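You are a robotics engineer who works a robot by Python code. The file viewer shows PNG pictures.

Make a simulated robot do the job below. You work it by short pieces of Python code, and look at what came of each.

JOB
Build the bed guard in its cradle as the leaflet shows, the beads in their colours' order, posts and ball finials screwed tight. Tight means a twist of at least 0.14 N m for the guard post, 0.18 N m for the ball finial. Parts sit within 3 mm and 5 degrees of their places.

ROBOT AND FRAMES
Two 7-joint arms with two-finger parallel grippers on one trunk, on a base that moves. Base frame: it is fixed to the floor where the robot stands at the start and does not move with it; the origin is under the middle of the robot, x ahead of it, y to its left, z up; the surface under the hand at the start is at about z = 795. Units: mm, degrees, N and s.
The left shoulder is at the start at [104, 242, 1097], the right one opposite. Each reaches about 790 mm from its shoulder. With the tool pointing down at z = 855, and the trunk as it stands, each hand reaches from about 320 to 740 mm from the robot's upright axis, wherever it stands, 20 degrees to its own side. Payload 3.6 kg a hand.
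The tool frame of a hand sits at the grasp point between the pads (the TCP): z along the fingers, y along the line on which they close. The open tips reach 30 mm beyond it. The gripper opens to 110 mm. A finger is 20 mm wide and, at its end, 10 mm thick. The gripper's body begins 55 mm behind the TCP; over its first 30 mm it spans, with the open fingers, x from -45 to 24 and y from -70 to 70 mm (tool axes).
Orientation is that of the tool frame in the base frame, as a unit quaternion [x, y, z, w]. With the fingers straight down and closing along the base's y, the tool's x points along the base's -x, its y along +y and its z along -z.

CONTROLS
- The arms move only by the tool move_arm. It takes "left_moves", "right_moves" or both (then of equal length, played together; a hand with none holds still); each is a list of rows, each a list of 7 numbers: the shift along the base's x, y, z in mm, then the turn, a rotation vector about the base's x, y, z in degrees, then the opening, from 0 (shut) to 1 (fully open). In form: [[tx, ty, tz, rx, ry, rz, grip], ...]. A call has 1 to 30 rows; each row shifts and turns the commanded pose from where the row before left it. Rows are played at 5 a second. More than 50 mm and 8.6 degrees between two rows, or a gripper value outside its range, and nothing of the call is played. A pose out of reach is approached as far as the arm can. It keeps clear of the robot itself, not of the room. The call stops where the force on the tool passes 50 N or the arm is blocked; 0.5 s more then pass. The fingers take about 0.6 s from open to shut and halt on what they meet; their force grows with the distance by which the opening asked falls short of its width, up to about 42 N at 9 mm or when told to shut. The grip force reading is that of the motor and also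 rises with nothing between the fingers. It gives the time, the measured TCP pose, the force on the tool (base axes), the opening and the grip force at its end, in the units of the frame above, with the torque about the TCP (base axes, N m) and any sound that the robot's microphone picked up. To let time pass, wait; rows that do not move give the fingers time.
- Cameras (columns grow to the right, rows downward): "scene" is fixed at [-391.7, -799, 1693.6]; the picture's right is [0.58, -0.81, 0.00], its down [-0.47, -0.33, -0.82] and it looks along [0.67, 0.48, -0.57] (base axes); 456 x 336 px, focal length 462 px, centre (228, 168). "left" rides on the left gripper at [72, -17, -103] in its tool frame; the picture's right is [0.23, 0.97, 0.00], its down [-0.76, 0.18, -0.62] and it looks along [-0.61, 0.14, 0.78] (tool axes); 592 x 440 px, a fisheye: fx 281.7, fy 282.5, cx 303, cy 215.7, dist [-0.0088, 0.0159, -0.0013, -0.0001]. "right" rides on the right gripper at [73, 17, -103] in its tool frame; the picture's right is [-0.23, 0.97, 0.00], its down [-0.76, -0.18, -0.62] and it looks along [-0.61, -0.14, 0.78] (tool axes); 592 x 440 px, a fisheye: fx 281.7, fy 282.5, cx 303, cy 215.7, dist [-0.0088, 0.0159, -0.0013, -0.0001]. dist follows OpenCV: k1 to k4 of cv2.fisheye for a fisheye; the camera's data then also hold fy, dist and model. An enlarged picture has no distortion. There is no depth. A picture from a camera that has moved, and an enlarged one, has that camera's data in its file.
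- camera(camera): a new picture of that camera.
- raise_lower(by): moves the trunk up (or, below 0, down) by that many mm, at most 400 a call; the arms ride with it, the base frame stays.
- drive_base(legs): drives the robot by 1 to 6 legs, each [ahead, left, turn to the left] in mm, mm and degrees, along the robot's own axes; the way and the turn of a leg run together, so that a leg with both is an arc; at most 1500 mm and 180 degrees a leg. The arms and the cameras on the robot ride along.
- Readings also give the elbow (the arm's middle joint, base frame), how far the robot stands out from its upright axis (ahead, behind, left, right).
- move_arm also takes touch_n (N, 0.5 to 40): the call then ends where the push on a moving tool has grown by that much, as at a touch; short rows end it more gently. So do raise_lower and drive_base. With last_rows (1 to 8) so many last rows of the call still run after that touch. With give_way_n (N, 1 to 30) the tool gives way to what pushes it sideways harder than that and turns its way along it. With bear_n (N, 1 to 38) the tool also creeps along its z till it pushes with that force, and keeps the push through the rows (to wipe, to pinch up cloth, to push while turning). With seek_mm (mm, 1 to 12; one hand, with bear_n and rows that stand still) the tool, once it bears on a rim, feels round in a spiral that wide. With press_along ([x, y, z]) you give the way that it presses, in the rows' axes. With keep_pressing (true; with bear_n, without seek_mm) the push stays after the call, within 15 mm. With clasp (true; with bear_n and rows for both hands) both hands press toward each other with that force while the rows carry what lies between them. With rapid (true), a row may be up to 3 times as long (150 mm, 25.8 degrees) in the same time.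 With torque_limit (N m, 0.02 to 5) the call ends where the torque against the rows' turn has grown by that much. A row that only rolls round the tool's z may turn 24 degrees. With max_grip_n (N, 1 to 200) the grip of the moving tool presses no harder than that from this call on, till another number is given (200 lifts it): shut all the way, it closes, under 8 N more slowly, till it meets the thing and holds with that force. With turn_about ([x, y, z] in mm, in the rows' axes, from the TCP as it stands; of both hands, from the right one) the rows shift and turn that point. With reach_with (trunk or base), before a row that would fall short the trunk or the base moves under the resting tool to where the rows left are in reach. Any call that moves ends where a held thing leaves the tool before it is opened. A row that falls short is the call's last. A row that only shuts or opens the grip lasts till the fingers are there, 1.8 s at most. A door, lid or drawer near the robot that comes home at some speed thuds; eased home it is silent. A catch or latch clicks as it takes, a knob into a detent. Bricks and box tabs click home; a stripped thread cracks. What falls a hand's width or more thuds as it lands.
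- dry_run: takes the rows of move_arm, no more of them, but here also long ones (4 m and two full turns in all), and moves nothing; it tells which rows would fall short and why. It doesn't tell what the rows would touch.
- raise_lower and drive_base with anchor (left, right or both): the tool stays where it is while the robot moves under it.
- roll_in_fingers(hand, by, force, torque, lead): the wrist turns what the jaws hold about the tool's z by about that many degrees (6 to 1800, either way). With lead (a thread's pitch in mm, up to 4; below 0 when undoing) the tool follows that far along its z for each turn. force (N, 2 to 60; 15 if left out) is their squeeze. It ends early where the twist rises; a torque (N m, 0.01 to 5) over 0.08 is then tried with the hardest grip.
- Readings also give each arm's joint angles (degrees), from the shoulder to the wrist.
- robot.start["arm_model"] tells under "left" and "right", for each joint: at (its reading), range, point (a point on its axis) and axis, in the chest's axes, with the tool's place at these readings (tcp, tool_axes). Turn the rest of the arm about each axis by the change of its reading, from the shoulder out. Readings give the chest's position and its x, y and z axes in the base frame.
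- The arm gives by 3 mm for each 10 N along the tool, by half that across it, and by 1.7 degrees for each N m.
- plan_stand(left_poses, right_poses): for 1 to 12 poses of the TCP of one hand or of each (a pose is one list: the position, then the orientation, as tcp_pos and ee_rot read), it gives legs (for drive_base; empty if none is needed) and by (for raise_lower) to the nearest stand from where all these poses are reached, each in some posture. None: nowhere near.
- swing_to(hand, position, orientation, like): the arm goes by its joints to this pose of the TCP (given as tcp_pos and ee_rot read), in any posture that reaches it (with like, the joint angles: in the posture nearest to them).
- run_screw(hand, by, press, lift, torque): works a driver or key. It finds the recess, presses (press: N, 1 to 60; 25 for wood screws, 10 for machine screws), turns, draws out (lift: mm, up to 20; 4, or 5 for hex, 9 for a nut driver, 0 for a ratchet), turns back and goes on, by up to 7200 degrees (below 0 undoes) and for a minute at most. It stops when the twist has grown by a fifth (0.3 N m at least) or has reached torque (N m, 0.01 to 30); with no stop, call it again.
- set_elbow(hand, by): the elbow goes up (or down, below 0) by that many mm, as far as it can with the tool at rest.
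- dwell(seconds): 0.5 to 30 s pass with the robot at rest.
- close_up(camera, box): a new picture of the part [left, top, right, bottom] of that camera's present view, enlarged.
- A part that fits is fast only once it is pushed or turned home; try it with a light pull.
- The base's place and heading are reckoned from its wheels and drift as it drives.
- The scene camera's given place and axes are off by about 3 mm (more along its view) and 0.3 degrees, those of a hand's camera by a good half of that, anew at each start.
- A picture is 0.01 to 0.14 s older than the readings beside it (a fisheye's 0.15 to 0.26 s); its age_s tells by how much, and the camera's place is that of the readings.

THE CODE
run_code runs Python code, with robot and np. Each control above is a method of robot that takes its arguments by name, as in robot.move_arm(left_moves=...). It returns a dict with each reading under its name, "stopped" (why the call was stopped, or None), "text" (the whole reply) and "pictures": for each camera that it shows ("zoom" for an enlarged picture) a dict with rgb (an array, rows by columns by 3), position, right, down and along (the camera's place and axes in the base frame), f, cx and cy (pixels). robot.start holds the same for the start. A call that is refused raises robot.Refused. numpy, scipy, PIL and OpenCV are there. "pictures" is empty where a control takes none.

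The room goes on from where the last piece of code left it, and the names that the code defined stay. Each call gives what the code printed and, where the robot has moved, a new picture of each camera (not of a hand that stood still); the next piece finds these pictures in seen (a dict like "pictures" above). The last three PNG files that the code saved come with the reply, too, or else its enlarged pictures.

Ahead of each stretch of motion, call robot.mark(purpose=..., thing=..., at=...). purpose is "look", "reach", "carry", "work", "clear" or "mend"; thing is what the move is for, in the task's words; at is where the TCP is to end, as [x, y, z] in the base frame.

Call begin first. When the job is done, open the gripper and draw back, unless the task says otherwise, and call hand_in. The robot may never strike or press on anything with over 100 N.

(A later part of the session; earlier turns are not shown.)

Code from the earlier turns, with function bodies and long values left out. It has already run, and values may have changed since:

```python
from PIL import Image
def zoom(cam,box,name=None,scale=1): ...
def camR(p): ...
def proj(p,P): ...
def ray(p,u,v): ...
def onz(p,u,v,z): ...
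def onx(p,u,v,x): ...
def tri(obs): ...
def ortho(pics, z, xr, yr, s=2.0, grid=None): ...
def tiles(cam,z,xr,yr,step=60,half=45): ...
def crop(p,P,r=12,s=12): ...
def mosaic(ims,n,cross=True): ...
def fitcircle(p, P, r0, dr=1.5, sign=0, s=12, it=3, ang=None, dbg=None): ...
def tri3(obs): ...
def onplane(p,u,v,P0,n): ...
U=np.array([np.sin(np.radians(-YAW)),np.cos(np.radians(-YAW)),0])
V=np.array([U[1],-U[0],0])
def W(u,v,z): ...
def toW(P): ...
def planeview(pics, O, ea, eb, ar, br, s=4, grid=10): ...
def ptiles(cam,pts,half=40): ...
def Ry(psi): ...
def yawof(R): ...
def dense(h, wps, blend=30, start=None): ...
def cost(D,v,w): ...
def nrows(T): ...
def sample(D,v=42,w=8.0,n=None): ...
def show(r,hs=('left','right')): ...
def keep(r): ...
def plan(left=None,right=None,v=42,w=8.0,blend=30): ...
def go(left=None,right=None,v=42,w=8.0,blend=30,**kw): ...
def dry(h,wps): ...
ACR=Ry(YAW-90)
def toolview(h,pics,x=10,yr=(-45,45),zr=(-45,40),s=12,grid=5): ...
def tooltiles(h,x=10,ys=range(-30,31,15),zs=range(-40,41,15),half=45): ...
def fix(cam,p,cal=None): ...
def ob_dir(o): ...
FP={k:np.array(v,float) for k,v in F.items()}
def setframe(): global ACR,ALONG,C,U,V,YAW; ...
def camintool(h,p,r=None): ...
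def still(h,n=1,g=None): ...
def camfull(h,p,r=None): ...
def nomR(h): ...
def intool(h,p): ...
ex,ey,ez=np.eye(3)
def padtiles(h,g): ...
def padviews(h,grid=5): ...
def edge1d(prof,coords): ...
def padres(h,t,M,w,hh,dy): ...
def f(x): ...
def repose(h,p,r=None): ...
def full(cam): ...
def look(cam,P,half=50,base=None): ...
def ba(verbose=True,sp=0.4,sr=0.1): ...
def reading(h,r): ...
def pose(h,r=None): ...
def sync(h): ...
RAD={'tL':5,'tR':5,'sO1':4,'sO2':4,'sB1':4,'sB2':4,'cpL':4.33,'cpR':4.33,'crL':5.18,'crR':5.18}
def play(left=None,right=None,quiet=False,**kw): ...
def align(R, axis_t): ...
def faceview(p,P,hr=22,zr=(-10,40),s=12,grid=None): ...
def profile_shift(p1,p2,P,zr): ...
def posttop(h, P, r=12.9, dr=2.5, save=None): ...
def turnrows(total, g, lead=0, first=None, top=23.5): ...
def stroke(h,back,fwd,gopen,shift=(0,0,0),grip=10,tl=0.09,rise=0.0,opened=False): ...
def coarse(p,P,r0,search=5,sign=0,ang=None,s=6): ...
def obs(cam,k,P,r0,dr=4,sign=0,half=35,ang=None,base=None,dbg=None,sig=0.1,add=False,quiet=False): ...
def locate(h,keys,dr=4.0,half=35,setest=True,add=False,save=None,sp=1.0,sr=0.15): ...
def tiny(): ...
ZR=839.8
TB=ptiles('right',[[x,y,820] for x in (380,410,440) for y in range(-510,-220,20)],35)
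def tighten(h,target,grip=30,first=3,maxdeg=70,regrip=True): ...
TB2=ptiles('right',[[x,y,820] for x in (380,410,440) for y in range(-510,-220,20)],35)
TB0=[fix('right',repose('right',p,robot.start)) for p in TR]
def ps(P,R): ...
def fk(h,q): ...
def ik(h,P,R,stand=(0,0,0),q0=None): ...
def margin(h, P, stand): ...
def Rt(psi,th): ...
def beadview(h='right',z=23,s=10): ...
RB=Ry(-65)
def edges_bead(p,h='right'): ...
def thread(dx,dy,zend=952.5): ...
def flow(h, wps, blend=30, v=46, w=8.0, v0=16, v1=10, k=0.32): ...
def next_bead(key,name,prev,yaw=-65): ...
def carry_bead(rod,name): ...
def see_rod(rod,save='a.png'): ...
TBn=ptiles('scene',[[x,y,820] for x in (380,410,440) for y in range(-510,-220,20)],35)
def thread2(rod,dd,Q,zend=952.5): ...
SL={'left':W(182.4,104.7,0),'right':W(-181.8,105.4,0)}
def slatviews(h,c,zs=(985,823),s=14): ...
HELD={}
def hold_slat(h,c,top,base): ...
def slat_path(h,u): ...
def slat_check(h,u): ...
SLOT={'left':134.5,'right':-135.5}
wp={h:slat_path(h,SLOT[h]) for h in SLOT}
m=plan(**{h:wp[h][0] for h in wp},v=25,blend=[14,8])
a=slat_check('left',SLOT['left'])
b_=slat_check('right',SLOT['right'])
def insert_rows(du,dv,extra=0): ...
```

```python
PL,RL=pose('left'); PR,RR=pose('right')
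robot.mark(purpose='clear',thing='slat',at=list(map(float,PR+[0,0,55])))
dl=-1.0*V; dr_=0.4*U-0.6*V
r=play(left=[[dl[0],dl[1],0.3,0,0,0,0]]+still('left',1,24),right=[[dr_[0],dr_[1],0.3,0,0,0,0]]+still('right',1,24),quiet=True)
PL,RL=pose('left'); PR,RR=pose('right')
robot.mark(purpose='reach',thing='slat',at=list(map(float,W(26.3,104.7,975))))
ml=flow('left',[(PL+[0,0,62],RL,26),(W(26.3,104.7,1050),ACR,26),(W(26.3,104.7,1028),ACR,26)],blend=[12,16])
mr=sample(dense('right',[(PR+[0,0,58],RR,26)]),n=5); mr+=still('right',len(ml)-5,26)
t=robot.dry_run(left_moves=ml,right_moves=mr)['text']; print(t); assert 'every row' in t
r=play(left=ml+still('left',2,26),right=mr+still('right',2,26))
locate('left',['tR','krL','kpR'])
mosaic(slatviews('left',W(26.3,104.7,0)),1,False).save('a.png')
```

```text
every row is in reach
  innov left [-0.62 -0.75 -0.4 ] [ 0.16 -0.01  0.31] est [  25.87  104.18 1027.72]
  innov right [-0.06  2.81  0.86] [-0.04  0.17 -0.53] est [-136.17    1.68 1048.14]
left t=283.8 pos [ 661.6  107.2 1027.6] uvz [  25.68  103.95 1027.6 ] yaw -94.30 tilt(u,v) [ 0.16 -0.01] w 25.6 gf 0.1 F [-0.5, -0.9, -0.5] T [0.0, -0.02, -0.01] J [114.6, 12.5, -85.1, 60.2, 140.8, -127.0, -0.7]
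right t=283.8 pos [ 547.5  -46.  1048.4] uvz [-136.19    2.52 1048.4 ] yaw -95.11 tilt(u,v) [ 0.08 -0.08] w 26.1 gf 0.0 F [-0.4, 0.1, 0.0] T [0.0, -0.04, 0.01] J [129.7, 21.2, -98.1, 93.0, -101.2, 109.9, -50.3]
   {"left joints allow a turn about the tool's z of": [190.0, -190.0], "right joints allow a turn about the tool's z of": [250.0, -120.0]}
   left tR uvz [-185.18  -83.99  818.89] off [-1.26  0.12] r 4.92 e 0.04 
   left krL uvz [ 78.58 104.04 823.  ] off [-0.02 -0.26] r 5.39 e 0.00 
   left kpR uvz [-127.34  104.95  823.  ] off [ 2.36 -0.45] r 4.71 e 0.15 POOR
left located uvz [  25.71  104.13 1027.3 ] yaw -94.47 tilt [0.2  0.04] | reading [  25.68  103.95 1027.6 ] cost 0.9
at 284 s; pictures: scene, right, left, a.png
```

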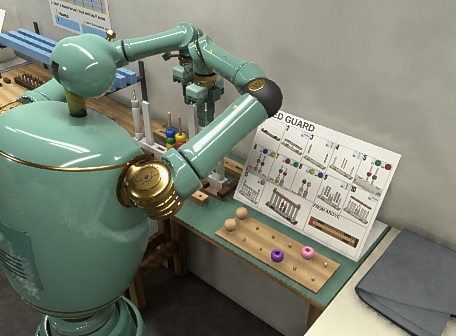

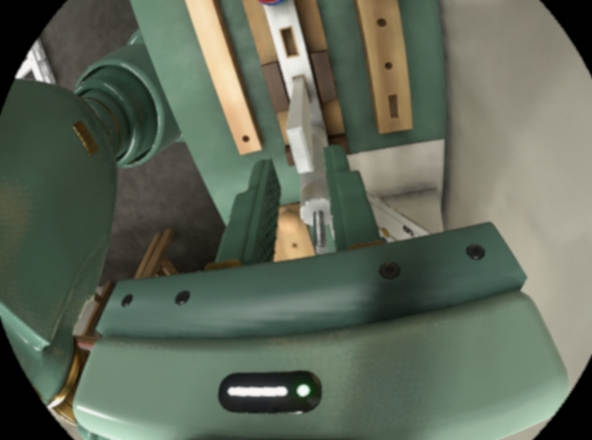

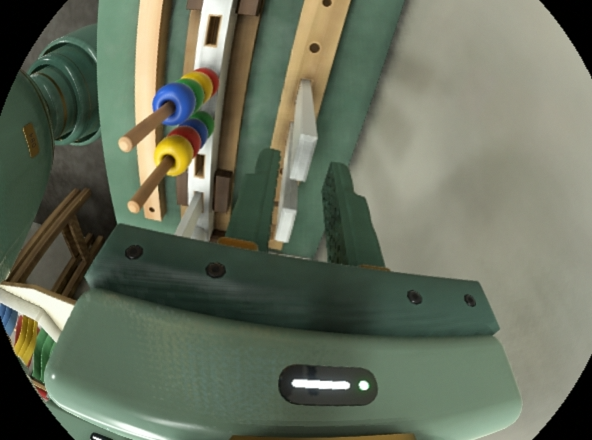

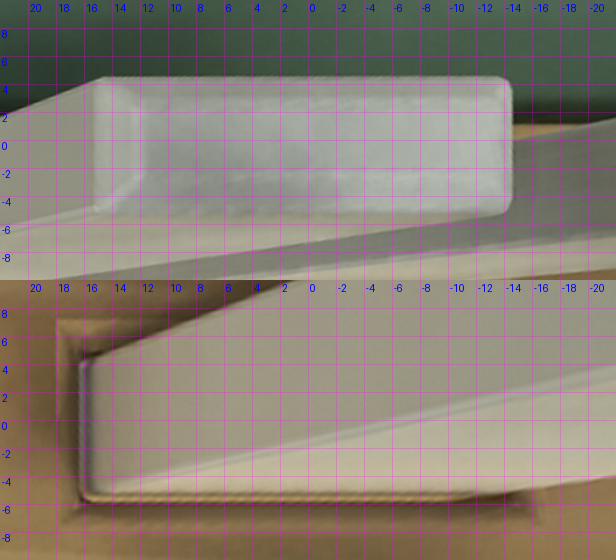

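```python
def grip_slat(h,c,keys):
    robot.mark(purpose='reach',thing='slat',at=list(map(float,c+[0,0,975])))
    m=plan(**{h:[(c+[0,0,1005],ACR,24),(c+[0,0,975],ACR,20)]},v=18)
    r=play(**{h:m[h]+still(h,1,20)+still(h,3,0)})
    locate(h,keys); mosaic(slatviews(h,c),1,False).save('a.png'); return r
c3=W(26.7,104.4,0)
r=grip_slat('left',c3,['tR','krL'])
```

```text
innov left [ 0.29 -0.35 -0.5 ] [-0.33 -0.15  0.15] est [ 26.9  104.15 974.65]
left t=286.1 pos [661.8 108.5 974.5] uvz [ 26.99 104.05 974.5 ] yaw -94.46 tilt(u,v) [-0.32  0.18] w 8.9 gf 41.9 F [-0.1, -0.1, -0.3] T [-0.02, 0.0, 0.03] J [108.4, 14.6, -84.4, 64.7, 132.8, -121.0, -2.6]
   {"left joints allow a turn about the tool's z of": [190.0, -200.0]}
   left tR uvz [-179.53  -80.66  818.89] off [4.4  3.45] r 5.28 e 0.26 POOR
   left krL uvz [ 77.05 103.58 823.  ] off [-1.55 -0.72] r 5.37 e 0.01 
left located uvz [ 28.25 104.75 974.43] yaw -94.47 tilt [-0.24  0.22] | reading [ 26.99 104.05 974.5 ] cost 1.2
at 286 s; pictures: scene, left, a.png
```

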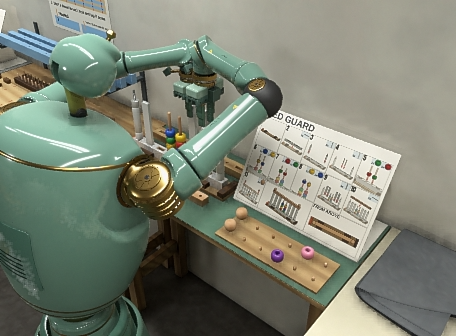

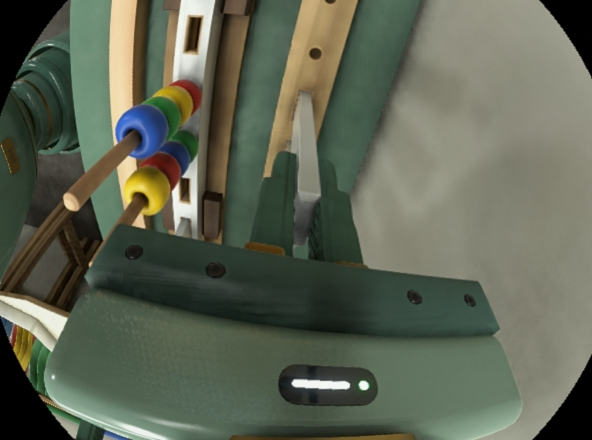

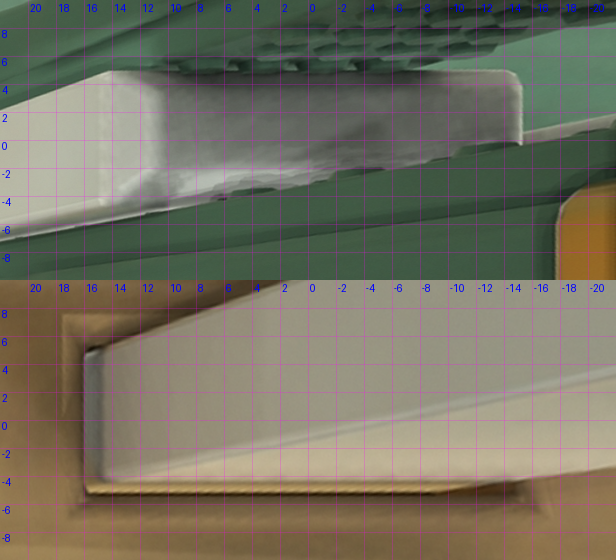

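```python
hold_slat('left',c3,(-0.3,0.3),(-0.3,0.4))
wp,tgt=slat_path('left',79.5)
robot.mark(purpose='carry',thing='slat',at=list(map(float,tgt-[0,0,31])))
m=plan(left=wp,v=25,blend=[14,8])
r=play(left=m['left']+still('left',2))
locate('left',['kpL','krL'])
mosaic(slat_check('left',79.5),1,False).save('a.png')
```

```text
left (array([ -1.13,  -0.58, 169.94]), array([ -1.9 ,  -0.01, -10.56]))
  innov left [-0.81  0.22  0.57] [ 0.18  0.24 -0.34] est [  80.78    0.25 1020.13]
left t=288.4 pos [ 562.7  170.2 1020.3] uvz [  80.54    0.32 1020.3 ] yaw -94.94 tilt(u,v) [-0.08 -0.08] w 8.9 gf 42.1 F [-0.9, 0.8, 0.3] T [0.0, 0.0, -0.02] J [117.1, 34.7, -87.0, 97.9, 145.1, -122.6, 11.9]
   {"left joints allow a turn about the tool's z of": [210.0, -200.0]}
   left kpL uvz [130.65 103.12 823.  ] off [ 0.25 -1.18] r 4.70 e 0.00 
   left krL uvz [ 79.21 103.25 823.  ] off [ 0.61 -1.05] r 5.39 e 0.00 
left located uvz [  80.61    0.56 1021.43] yaw -95.00 tilt [-0.06 -0.01] | reading [  80.54    0.32 1020.3 ] cost 1.3
left end predicted [ 79.3   -0.06 851.49] rel [-0.2  -0.06]
at 288 s; pictures: scene, left, a.png
```

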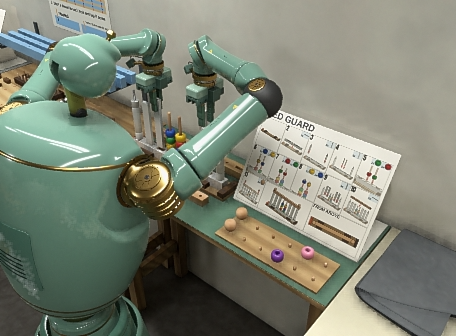

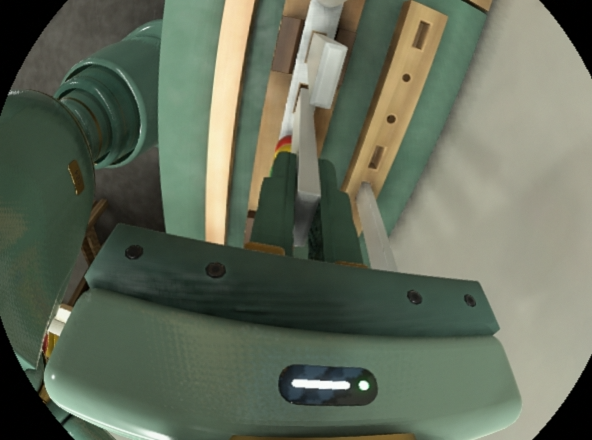

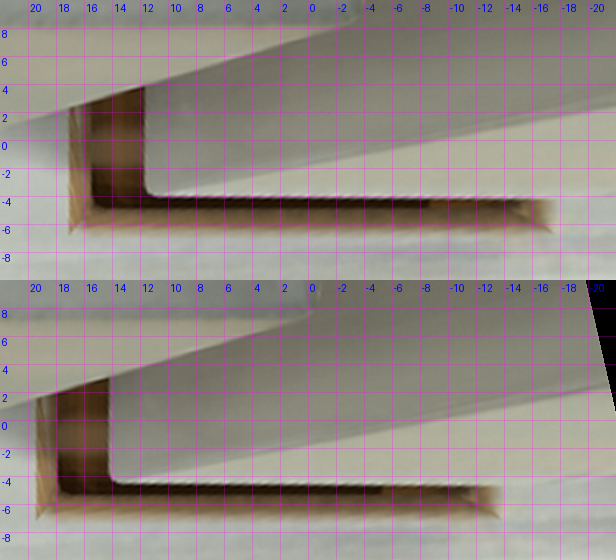

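```python
rows=insert_rows(0.5,0.3); rows[0][5]=0.3
r=play(left=rows,touch_n=10)
locate('left',['kpL','krL']); P,R=pose('left'); print('top',toW(P+R.apply(HELD['left'][1])))
tiny()
```

```text
innov left [-0.87 -1.63  7.37] [-0.01  0.23  0.24] est [ 80.25  -0.76 988.8 ]
STOPPED: stopped in row 12 (left hand): the force on the tool changed by as much as was asked; the commanded pose now lies on the row's line, as far along as the tool got
left t=291.3 pos [561.6 170.  988.8] uvz [ 80.25  -0.76 988.8 ] yaw -94.46 tilt(u,v) [-0.09 -0.24] w 8.9 gf 41.8 F [-0.9, 1.6, 1.8] T [0.09, 0.09, -0.03] J [112.8, 35.4, -87.0, 99.7, 139.6, -119.5, 11.2]
   {"left joints allow a turn about the tool's z of": [210.0, -200.0], 'stopped in row 12 (left hand)': "the force on the tool changed by as much as was asked; the commanded pose now lies on the row's line, as far along as the tool got"}
   left kpL uvz [129.59 101.67 823.  ] off [-0.81 -2.63] r 4.71 e 0.00 
   left krL uvz [ 78.1  101.76 823.  ] off [-0.5  -2.54] r 5.40 e 0.00 
left located uvz [ 81.     0.76 989.89] yaw -94.49 tilt [-0.02 -0.09] | reading [ 80.25  -0.76 988.8 ] cost 2.8
top [  79.11    0.77 1000.45]
at 291 s; pictures: scene, left, t.png
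```

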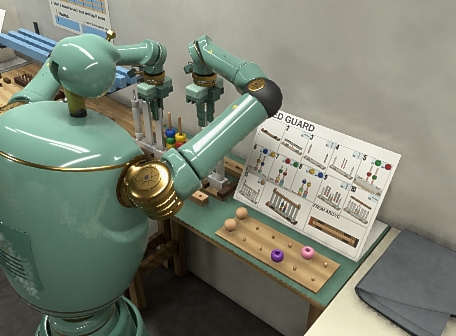

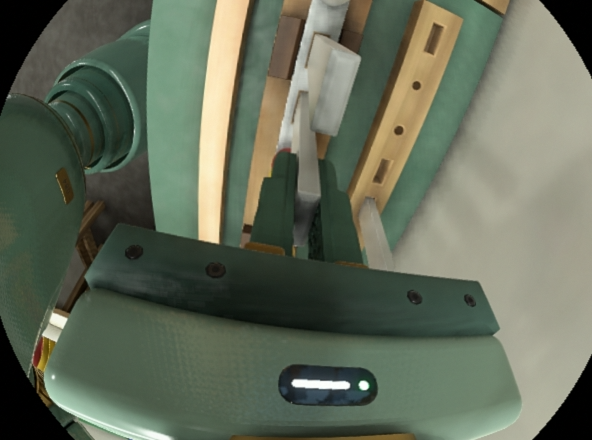

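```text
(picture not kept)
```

```python
PL,RL=pose('left'); PR,RR=pose('right')
robot.mark(purpose='clear',thing='slat',at=list(map(float,PL+[0,0,55])))
dl=-0.5*V+0.3*U
r=play(left=[[dl[0],dl[1],0.3,0,0,0,0]]+still('left',1,24),quiet=True); PL,RL=pose('left')
c4=W(-25.4,104.7,0)
robot.mark(purpose='reach',thing='slat',at=list(map(float,c4+[0,0,975])))
ml=flow('left',[(PL+[0,0,66],RL,26),(W(100,-100,1050),ACR,50)],blend=[14])
mr=flow('right',[(c4+[0,0,1050],ACR,26),(c4+[0,0,1028],ACR,26)],blend=[16]); mr=still('right',3,26)+mr
n=max(len(ml),len(mr)); ml+=still('left',n-len(ml),50); mr+=still('right',n-len(mr),26)
t=robot.dry_run(left_moves=ml,right_moves=mr)['text']; print(t); assert 'every row' in t
r=play(left=ml+still('left',2,50),right=mr+still('right',2,26))
FP['krR']=W(-77.5,104.9,823); RAD['krR']=5.41
locate('right',['tR','krR','kpR'])
mosaic(slatviews('right',c4),1,False).save('a.png')
```

```text
every row is in reach
  innov left [ 0.15  0.02 -1.5 ] [-0.08  0.08 -0.02] est [ 100.1   -99.99 1048.95]
  innov right [-0.53 -1.3   0.9 ] [-0.17 -0.16  0.15] est [ -25.77  103.79 1028.63]
left t=295.0 pos [ 464.3  197.8 1048.5] uvz [ 100.15  -99.98 1048.5 ] yaw -94.62 tilt(u,v) [-0.08 -0.08] w 50.0 gf 0.1 F [0.2, -0.7, -0.1] T [-0.05, -0.01, 0.0] J [127.3, 46.3, -88.9, 119.9, 154.5, -120.3, 21.8]
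right t=295.0 pos [ 656.9   55.8 1028.9] uvz [ -25.93  103.4  1028.9 ] yaw -94.46 tilt(u,v) [-0.16  0.17] w 26.1 gf 0.1 F [-0.1, -0.4, 0.2] T [-0.03, 0.01, 0.0] J [122.7, -12.7, -106.9, 33.9, -100.9, 115.4, -79.0]
   {"left joints allow a turn about the tool's z of": [210.0, -190.0], "right joints allow a turn about the tool's z of": [250.0, -90.0]}
   right tR uvz [-185.3   -85.31  818.89] off [-1.38 -1.2 ] r 4.94 e 0.04 
   right krR uvz [-77.4  104.61 823.  ] off [ 0.1  -0.29] r 5.43 e 0.05 
   right kpR uvz [-128.94  104.63  823.  ] off [ 0.76 -0.77] r 4.68 e 0.00 
right located uvz [ -25.91  102.6  1029.47] yaw -94.58 tilt [-0.1  0.7] | reading [ -25.93  103.4  1028.9 ] cost 23.1
at 295 s; pictures: scene, right, left, a.png
```

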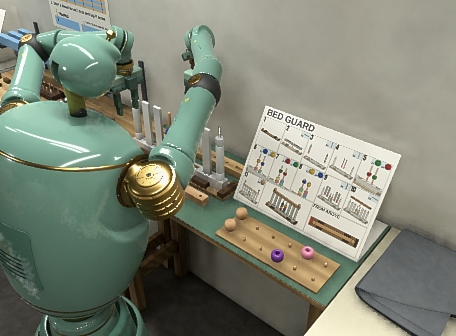

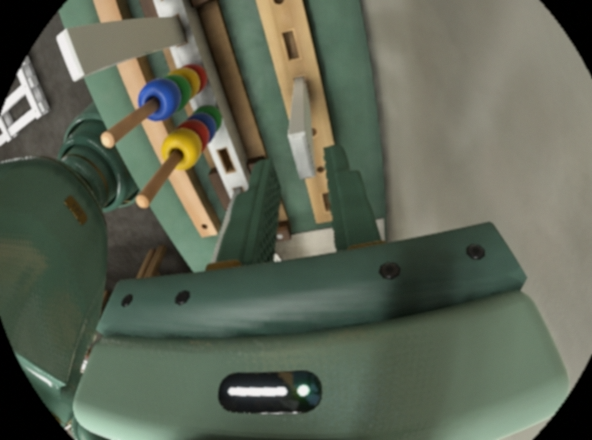

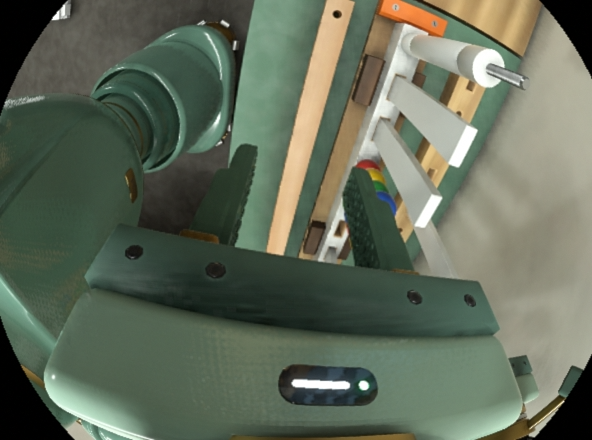

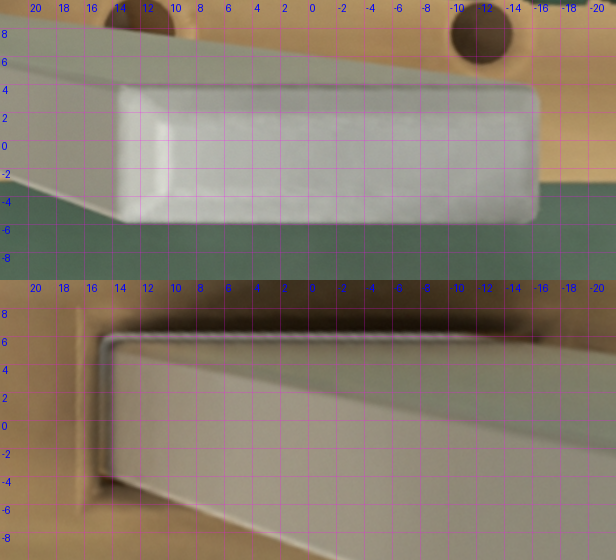

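```python
sync('right'); c4=W(-26.7,104.2,0)
robot.mark(purpose='reach',thing='slat',at=list(map(float,c4+[0,0,975])))
m=plan(right=[(c4+[0,0,1005],ACR,24),(c4+[0,0,975],ACR,20)],v=18)
r=play(right=m['right']+still('right',1,20)+still('right',3,0))
mosaic(slatviews('right',c4),1,False).save('a.png')
```

```text
innov right [-0.99 -0.26 -0.9 ] [0.17 0.16 0.15] est [-27.4  104.02 974.37]
right t=297.6 pos [657.3  54.  974.1] uvz [-27.69 103.94 974.1 ] yaw -94.46 tilt(u,v) [ 0.16 -0.17] w 9.1 gf 42.0 F [-0.2, -0.3, -0.1] T [-0.02, 0.0, 0.0] J [117.4, -9.7, -106.0, 40.7, -101.6, 107.7, -71.6]
   {"right joints allow a turn about the tool's z of": [250.0, -100.0]}
at 298 s; pictures: scene, right, a.png
```

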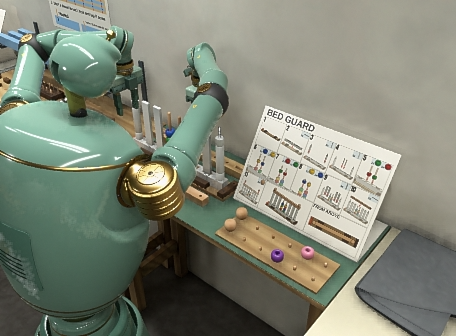

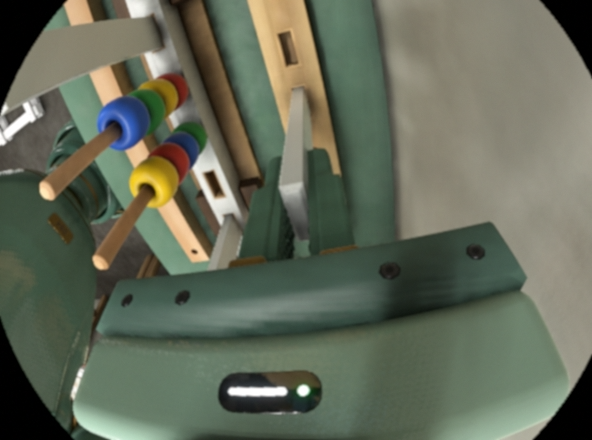

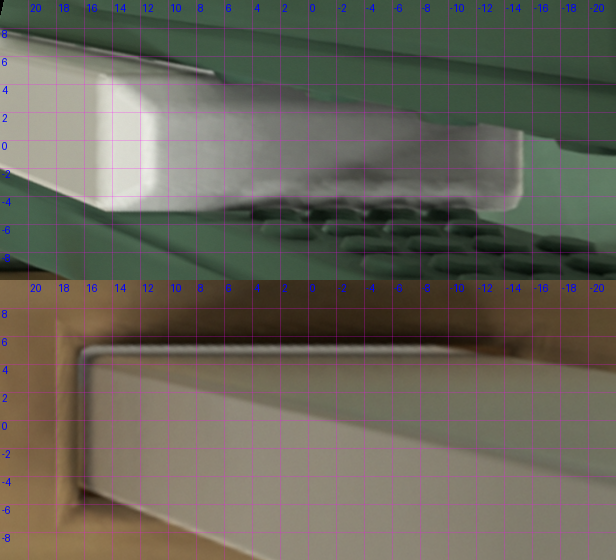

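```python
hold_slat('right',c4,(0.0,-0.1),(0.4,-0.1))
wp,tgt=slat_path('right',-80.5)
robot.mark(purpose='carry',thing='slat',at=list(map(float,tgt-[0,0,31])))
m=plan(right=wp,v=25,blend=[14,8])
t=robot.dry_run(right_moves=m['right'])['text']; print(t); assert 'every row' in t
r=play(right=m['right']+still('right',2))
mosaic(slat_check('right',-80.5),1,False).save('a.png')
```

```text
right (array([  0.69,   0.57, 169.87]), array([  0.72,   0.05, -10.63]))
every row is in reach
  innov right [0.23 0.22 0.03] [ 0.14 -0.01  0.15] est [ -81.06    0.12 1019.69]
right t=299.9 pos [ 549.6    9.2 1019.7] uvz [ -80.99    0.18 1019.7 ] yaw -94.46 tilt(u,v) [ 0.16 -0.17] w 9.1 gf 42.2 F [-0.5, -0.7, -0.6] T [0.02, -0.04, 0.0] J [126.5, 11.7, -99.0, 86.9, -100.8, 105.7, -46.1]
   {"right joints allow a turn about the tool's z of": [240.0, -120.0]}
right end predicted [-79.92   0.19 849.82] rel [0.58 0.19]
at 300 s; pictures: scene, right, a.png
```

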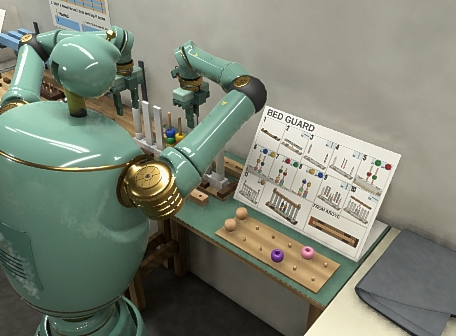

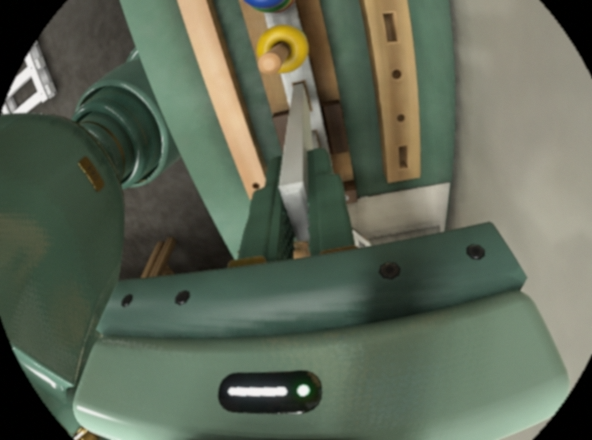

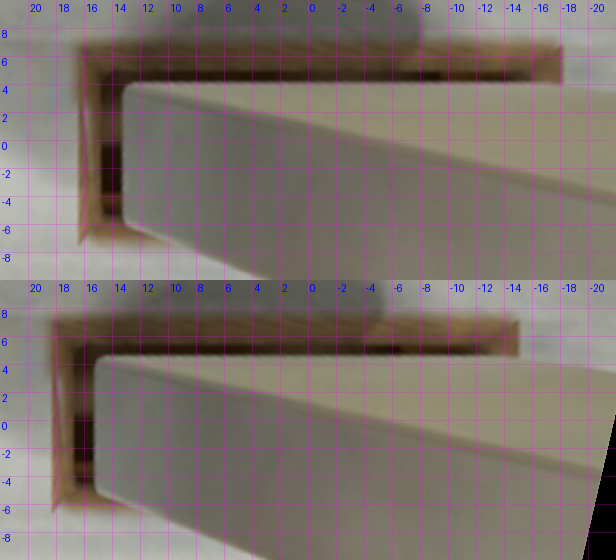

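```python
r=play(right=insert_rows(-1.1,0.0),touch_n=10)
P,R=pose('right'); print('top',toW(P+R.apply(HELD['right'][1])))
# meanwhile: the left camera measures the top rail and the tops of the left-hand parts
locate('left',['tL','sO1','sO2'])
b=full('left'); T=ptiles('left',[W(u,0,1000) for u in range(0,220,15)],45)
planeview(T,W(0,0,1000),U,V,[215,0],[-20,20],6,5).save('a.png')
Qs=obs('left','stud top',W(189.5,0,1024),3.9,5,0,half=35)
```

```text
innov right [ 0.83 -0.41  8.91] [ 0. -0.  0.] est [-81.33  -0.29 988.6 ]
STOPPED: stopped in row 12 (right hand): the force on the tool changed by as much as was asked; the commanded pose now lies on the row's line, as far along as the tool got
right t=302.9 pos [549.1   8.9 988.6] uvz [-81.33  -0.29 988.6 ] yaw -94.46 tilt(u,v) [ 0.16 -0.17] w 9.1 gf 42.1 F [-1.0, 0.4, 2.3] T [0.0, -0.03, 0.0] J [123.2, 12.2, -100.0, 89.0, -102.5, 102.3, -43.1]
   {"right joints allow a turn about the tool's z of": [240.0, -130.0], 'stopped in row 12 (right hand)': "the force on the tool changed by as much as was asked; the commanded pose now lies on the row's line, as far along as the tool got"}
top [-80.64  -0.21 999.23]
   left tL uvz [195.63 -84.56 818.93] off [-0.34 -0.46] r 4.94 e 0.00 
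   left sO1 uvz [224.81  24.88 823.21] off [-0.18 -0.12] r 3.96 e 0.00 
   left sO2 uvz [224.77 -25.35 823.21] off [-0.25 -0.35] r 3.96 e 0.00 
left located uvz [ 100.51  -99.53 1048.04] yaw -94.65 tilt [-0.08 -0.07] | reading [ 100.12 -100.28 1048.6 ] cost 0.8
   left stud top uvz [ 188.72   -4.55 1024.  ] off [-0.78 -4.55] r 3.81 e 0.24 POOR
at 303 s; pictures: scene, right, a.png
```

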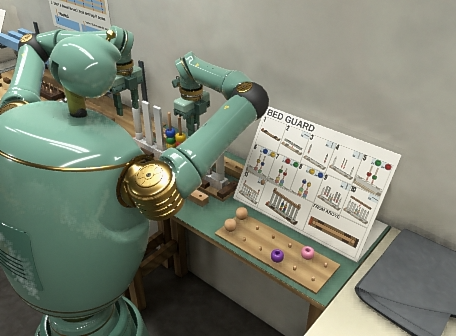

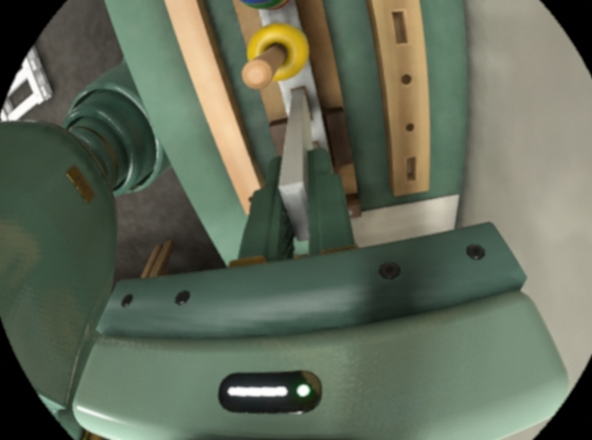

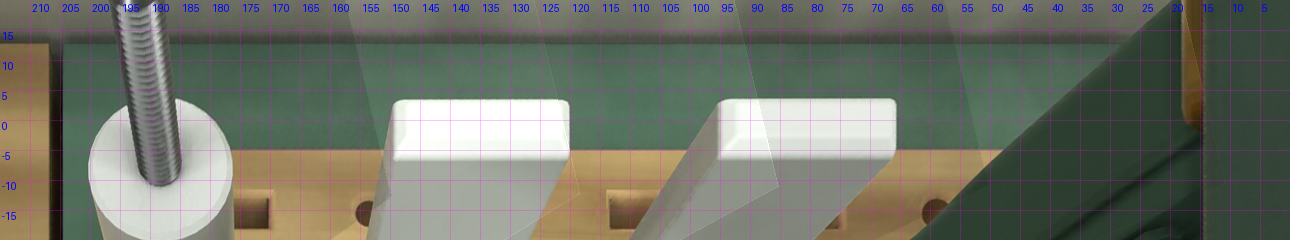

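```python
def sphere_dir(p,P,r0=16,search=4,dbg=None,ang=None):
    P=np.array(P,float); d=P-p['position']; D=np.linalg.norm(d); d/=D
    e1=np.cross(d,[0,0,1.]); e1/=np.linalg.norm(e1); e2=np.cross(e1,d)
    # a virtual frame in which the plane through the sphere's centre is level
    M=np.array([e2,-e1,-d]); q=dict(p); q['position']=M@(p['position']-P); q['right'],q['down'],q['along']=(camR(p)@M.T)
    P1=coarse(q,[0,0,0],r0,search,0,ang); Q,r_,e=fitcircle(q,P1,r0,1.0,0,dbg=dbg,ang=ang)
    return P+M.T@Q,r_*D/np.hypot(D,r_),e
def besttile(T,P):
    c=[(np.abs(proj(p,P)-np.array(p['rgb'].shape[1::-1])/2).max(),i) for i,p in enumerate(T) if p.get('model')!='fisheye']; return T[min(c)[1]]
FIN={}; dbg=[]
for k,P in(('front',[402,-233,817]),('back',[462,-229,817])):
    ob=[]
    for T in(TB0,TB,TB2,TBn):
        p=besttile(T,P); Q,r_,e=sphere_dir(p,P,dbg=dbg); print(k,Q,'%.2f %.2f'%(r_,e)); ob.append((p,Q))
    print(tri3([ob[0],ob[1],ob[3]])); FIN[k]=tri3([ob[0],ob[1],ob[3]])[0]
mosaic([i.resize((260,260)) for i in dbg],4,False).save('a.png')
b=intool('left',robot.camera(camera='left')['pictures']['left'])
planeview(b,[24,0,0],ey,ez,[-90,90],[-110,-30],5,10).save('b.png')
```

```text
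front [ 404.21 -235.71  818.24] 16.73 0.24
front [ 403.17 -237.06  819.39] 16.45 0.18
front [ 400.79 -237.02  819.6 ] 15.89 0.39
front [ 405.25 -235.52  818.32] 16.60 0.26
(array([ 403.69, -236.08,  820.01]), array([0.78, 0.5 , 0.48]))
back [ 464.88 -233.04  819.17] 16.36 0.23
back [ 464.13 -231.8   818.64] 16.82 0.21
back [ 462.34 -234.76  819.1 ] 16.01 0.25
back [ 466.54 -233.3   818.62] 16.32 0.19
(array([ 465.04, -232.96,  818.74]), array([0.18, 1.39, 1.26]))
at 303 s; pictures: a.png, b.png
```

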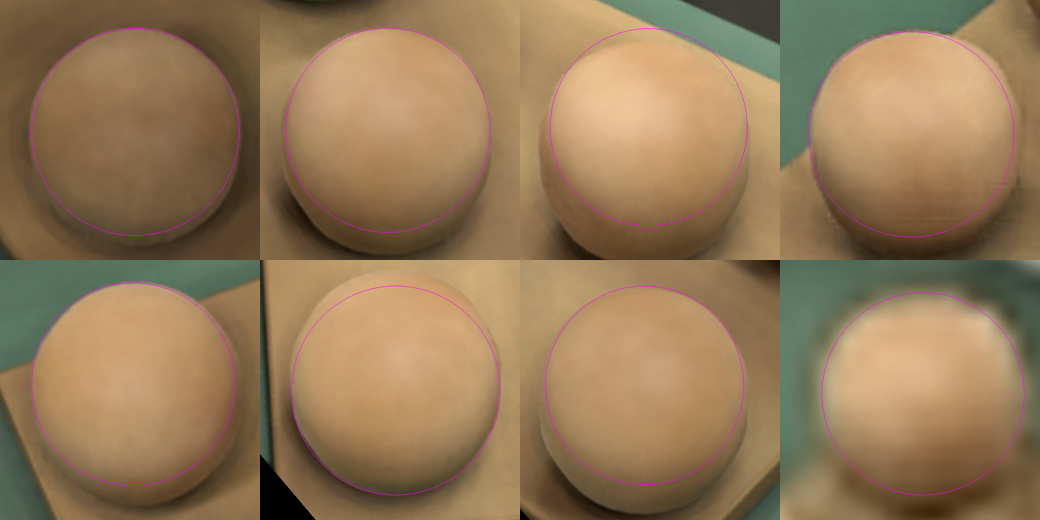

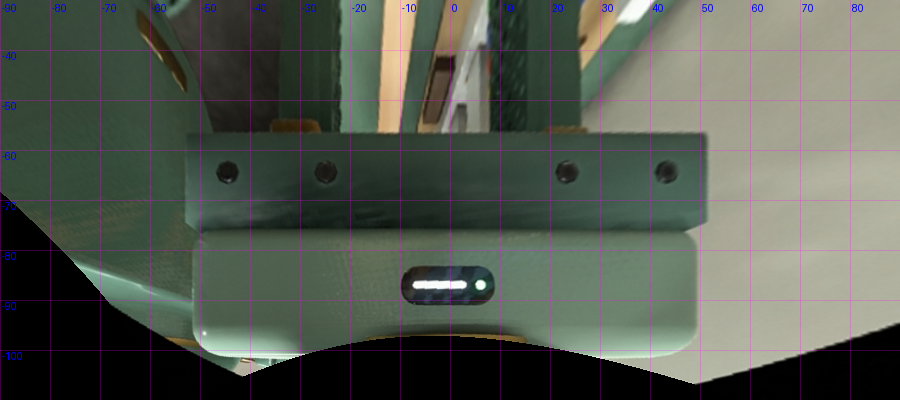

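```python
Qr=obs('right','right rod top',W(-24.5,0,999.5),4.97,6,0,half=40)
PR,RR=pose('right'); FIN={'front':np.array([404.4,-235.6,0]),'back':np.array([465,-232.8,0])}
robot.mark(purpose='clear',thing='slat',at=list(map(float,PR+[0,0,55])))
r=play(right=[[0,0,0.3,0,0,0,0]]+still('right',1,24),quiet=True); PR,RR=pose('right')
tc=(FP['tL']+FP['tR'])/2; tc[2]=0; d=FP['tL']-FP['tR']; Rtop=Ry(-np.degrees(np.arctan2(d[0],d[1]))-90); print(toW(tc),yawof(Rtop))
robot.mark(purpose='reach',thing='top rail',at=list(map(float,tc+[0,0,832])))
mr=flow('right',[(PR+[0,0,66],RR,30),(W(-190,-112,1035),RB,44),(FIN['front']+[0,0,925],RB,44),(FIN['front']+[0,0,880],RB,44)],blend=[14,70,22])
ml=flow('left',[(tc-8*V+[0,0,985],Rtop,44),(tc+[0,0,872],Rtop,42)],blend=[40],v=30); n=max(len(ml)+5,len(mr))
ml=still('left',n-len(ml),50)+ml; mr+=still('right',n-len(mr),44)
t=robot.dry_run(left_moves=ml,right_moves=mr)['text']; print(t,n); assert 'every row' in t
r=play(left=ml+still('left',2,42),right=mr+still('right',2,44))
T=ptiles('left',[W(u,v,819) for u in range(-20,100,20) for v in (-100,-70)],50)
planeview(T,W(0,0,818.9),U,V,[110,-40],[-120,-40],6,5).save('a.png')
p=look('right',FIN['front']+[0,0,818],55); planeview(p,FIN['front']+[0,0,817],U,V,[30,-30],[-30,30],8,5).save('b.png')
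```

```text
right right rod top uvz [-22.88  -0.45 999.5 ] off [ 1.62 -0.45] r 5.01 e 0.00 
[  6.02 -84.11   0.  ] -94.60648171322725
every row is in reach 15
  innov left [-0.15 -0.56  0.3 ] [0.01 0.32 0.15] est [  5.92 -84.5  872.21]
  innov right [-0.73 -0.34 -1.7 ] [ 0.25 -0.03  0.  ] est [-337.17 -125.13  878.81]
left t=307.1 pos [472.  102.6 872.3] uvz [  5.87 -84.66 872.3 ] yaw -94.46 tilt(u,v) [-0.01 -0.32] w 42.6 gf 0.1 F [-0.4, 0.7, -0.7] T [0.02, -0.03, -0.01] J [101.5, 29.4, -94.0, 117.4, 119.2, -104.6, 26.5]
right t=307.1 pos [ 404.  -236.3  878.3] uvz [-337.39 -125.24  878.3 ] yaw -65.00 tilt(u,v) [0.26 0.01] w 44.7 gf 0.0 F [-0.4, 0.5, 0.5] T [-0.04, 0.0, 0.02] J [119.1, 66.9, -113.6, 141.3, -122.2, 94.8, -70.1]
   {"left joints allow a turn about the tool's z of": [230.0, -180.0], "right joints allow a turn about the tool's z of": [250.0, -110.0]}
at 307 s; pictures: scene, right, left, a.png, b.png
```

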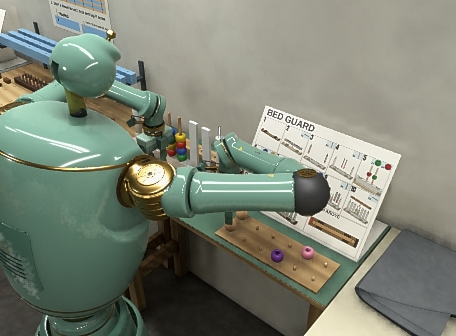

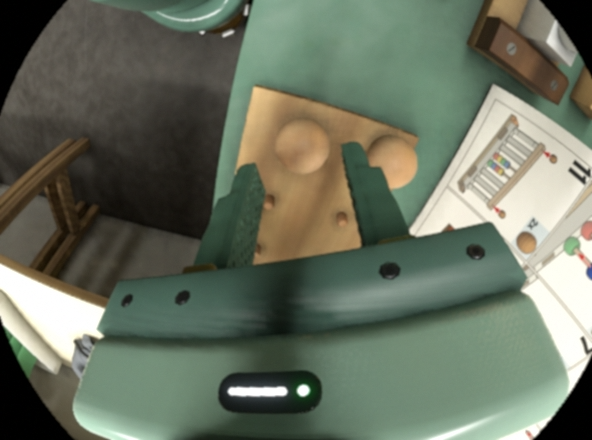

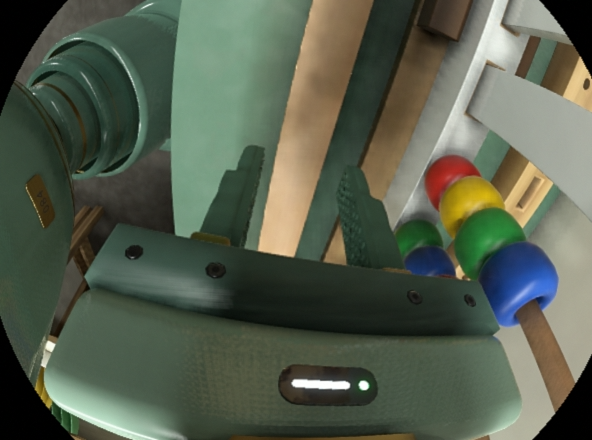

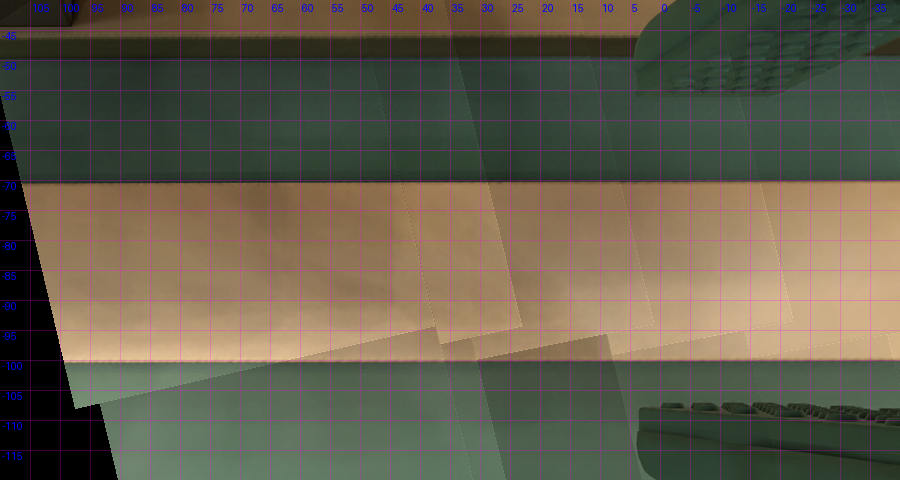

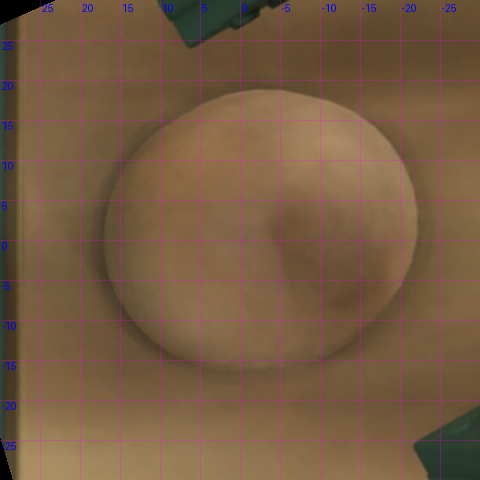

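```python
PL,RL=pose('left'); tl=W(6.0,-85.1,832); tr=FIN['front']-0.9*U+1.0*V+[0,0,837]
robot.mark(purpose='reach',thing='top rail',at=list(map(float,tl)))
m=plan(left=[(tl,Rtop,40)],right=[(tr,RB,43)],v=9)
r=play(left=m['left']+still('left',1,40),right=m['right']+still('right',1,43),touch_n=6)
assert not r['stopped']
r=play(left=still('left',3,0),right=still('right',3,0))
p,im=beadview('right',20,7)
b=full('left'); z=look('left',W(40,-60,850),100,b)
mosaic([im,Image.fromarray(z['rgb'])],2,False).save('a.png')
```

```text
innov left [-0.58 -0.23  1.6 ] [ 0.16 -0.01  0.23] est [  5.59 -85.26 833.12]
  innov right [0.79 1.42 1.  ] [-0.28 -0.23  0.16] est [-337.01 -122.9   837.7 ]
left t=309.4 pos [471.3 102.2 833.6] uvz [  5.42 -85.33 833.6 ] yaw -94.37 tilt(u,v) [ 0.16 -0.01] w 40.9 gf 0.0 F [-0.1, 0.2, -0.6] T [0.03, -0.04, -0.02] J [96.7, 29.1, -95.6, 116.7, 112.2, -102.4, 25.8]
right t=309.4 pos [ 406.8 -235.9  838. ] uvz [-336.77 -122.48  838.  ] yaw -64.84 tilt(u,v) [-0.26  0.25] w 44.7 gf 0.0 F [0.4, -0.9, -0.4] T [0.01, 0.0, 0.01] J [115.6, 64.8, -119.1, 139.7, -127.4, 88.7, -65.9]
   {"left joints allow a turn about the tool's z of": [220.0, -180.0], "right joints allow a turn about the tool's z of": [250.0, -110.0]}
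  innov left [-0.15  0.23  0.08] [-0.41 -0.23  0.  ] est [  5.53 -85.17 833.15]
  innov right [ 0.36 -1.79 -1.6 ] [-0.01 -0.    0.  ] est [-336.86 -123.62  837.06]
left t=310.4 pos [471.6 102.2 833.2] uvz [  5.44 -85.03 833.2 ] yaw -94.37 tilt(u,v) [-0.23  0.25] w 29.2 gf 41.9 F [0.5, -0.4, -1.1] T [-0.03, 0.05, 0.01] J [96.4, 29.4, -95.4, 116.9, 111.6, -102.0, 25.6]
right t=310.4 pos [ 404.6 -235.6  836.1] uvz [-336.65 -124.7   836.1 ] yaw -64.84 tilt(u,v) [-0.26  0.25] w 31.6 gf 42.1 F [1.2, 0.0, 0.0] T [0.01, 0.01, -0.02] J [115.4, 64.7, -119.1, 139.7, -127.5, 88.6, -65.8]
   {"left joints allow a turn about the tool's z of": [220.0, -180.0], "right joints allow a turn about the tool's z of": [250.0, -110.0]}
at 310 s; pictures: scene, right, left, a.png
```

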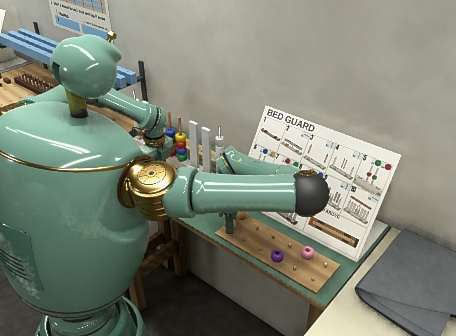

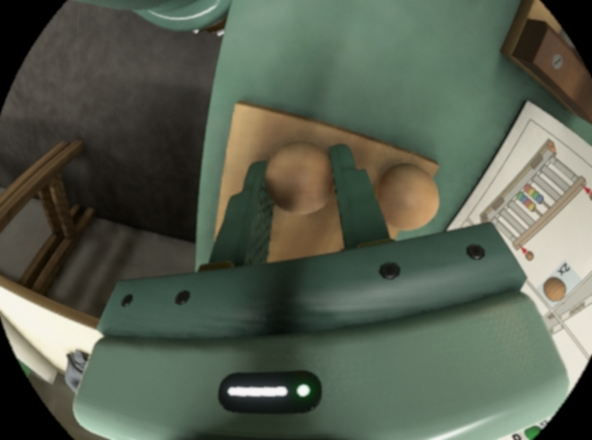

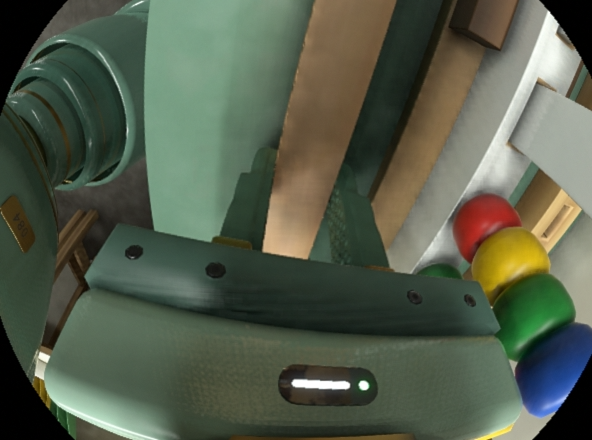

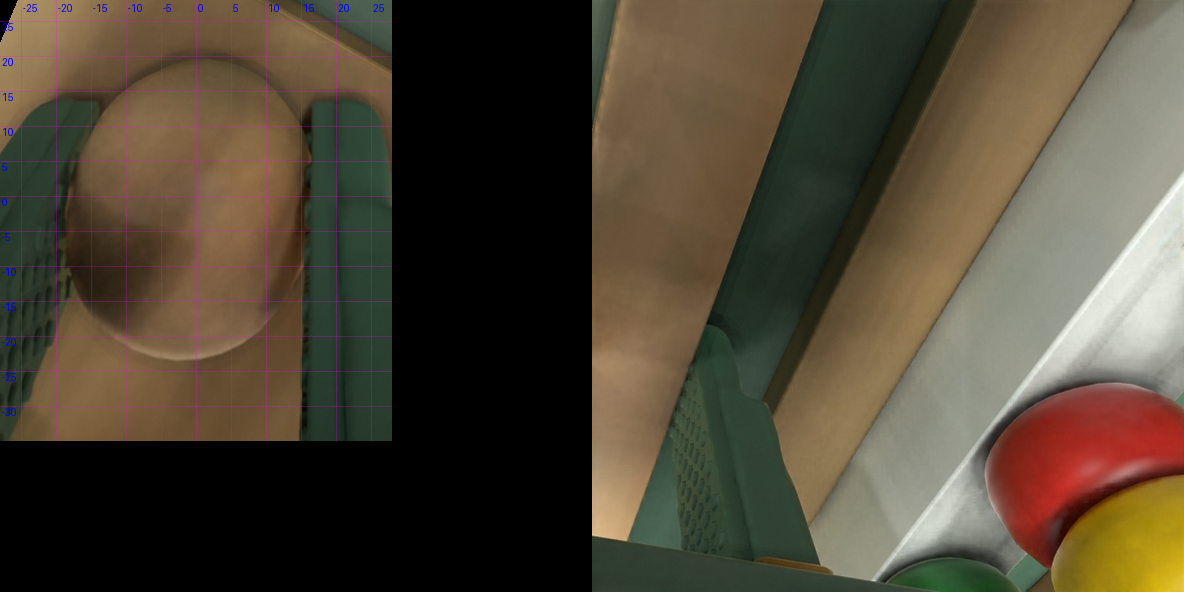

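```python
PL,RL=pose('left'); PR,RR=pose('right')
b=full('left'); planeview(ptiles('left',[W(100,-25,823),W(70,0,840),W(90,-85,819),W(0,-85,819)],50),W(0,0,822.9),U,V,[120,-20],[-110,0],5,5).save('b.png')
robot.mark(purpose='carry',thing='top rail',at=list(map(float,W(-1.0,0,1028))))
ml=flow('left',[(PL-8*V+[0,0,250],RL,0),(W(-1.0,0.2,1082),ACR,0),(W(-1.0,0.2,1073),ACR,0)],blend=[32,6],v=36)
mr=flow('right',[(PR+[0,0,110],RR,0),(W(-268,-30,1112),Ry(-35),0),(W(-207,66,1122),Ry(-12),0)],blend=[45,45],v=40)
n=max(len(ml),len(mr)); ml+=still('left',n-len(ml),0); mr+=still('right',n-len(mr),0)
t=robot.dry_run(left_moves=ml,right_moves=mr)['text']; print(t,n); assert 'every row' in t
r=play(left=ml+still('left',2,0),right=mr+still('right',2,0))
b=full('right'); z=look('right',W(-190,0,1050),50,b); Image.fromarray(z['rgb']).save('a.png')
zs=look('scene',W(190,0,1030),30); Image.fromarray(zs['rgb']).resize((912,672)).save('c.png')
```

```text
every row is in reach 14
  innov left [-0.72  0.22 -1.5 ] [ 0.08 -0.08 -0.09] est [  -1.5     0.35 1071.95]
  innov right [ 0.72 -0.75  1.  ] [-0.44  0.16 -0.29] est [-206.49   65.48 1122.7 ]
left t=313.8 pos [ 556.2   88.2 1071.5] uvz [  -1.72    0.42 1071.5 ] yaw -94.70 tilt(u,v) [0.08 0.08] w 29.2 gf 42.0 F [0.6, -0.6, -2.9] T [-0.02, -0.03, -0.02] J [124.3, 20.7, -88.3, 88.3, 152.2, -123.4, 17.7]
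right t=313.8 pos [ 604.4 -120.9 1123. ] uvz [-206.28   65.25 1123.  ] yaw -12.29 tilt(u,v) [-0.46 -0.13] w 31.6 gf 41.7 F [0.5, -0.1, -0.6] T [0.02, 0.0, 0.04] J [139.4, 22.2, -108.5, 73.9, -97.9, 118.9, -160.0]
   {"left joints allow a turn about the tool's z of": [220.0, -180.0], "right joints allow a turn about the tool's z of": [350.0, -10.0]}
at 314 s; pictures: scene, right, left, b.png, a.png, c.png
```

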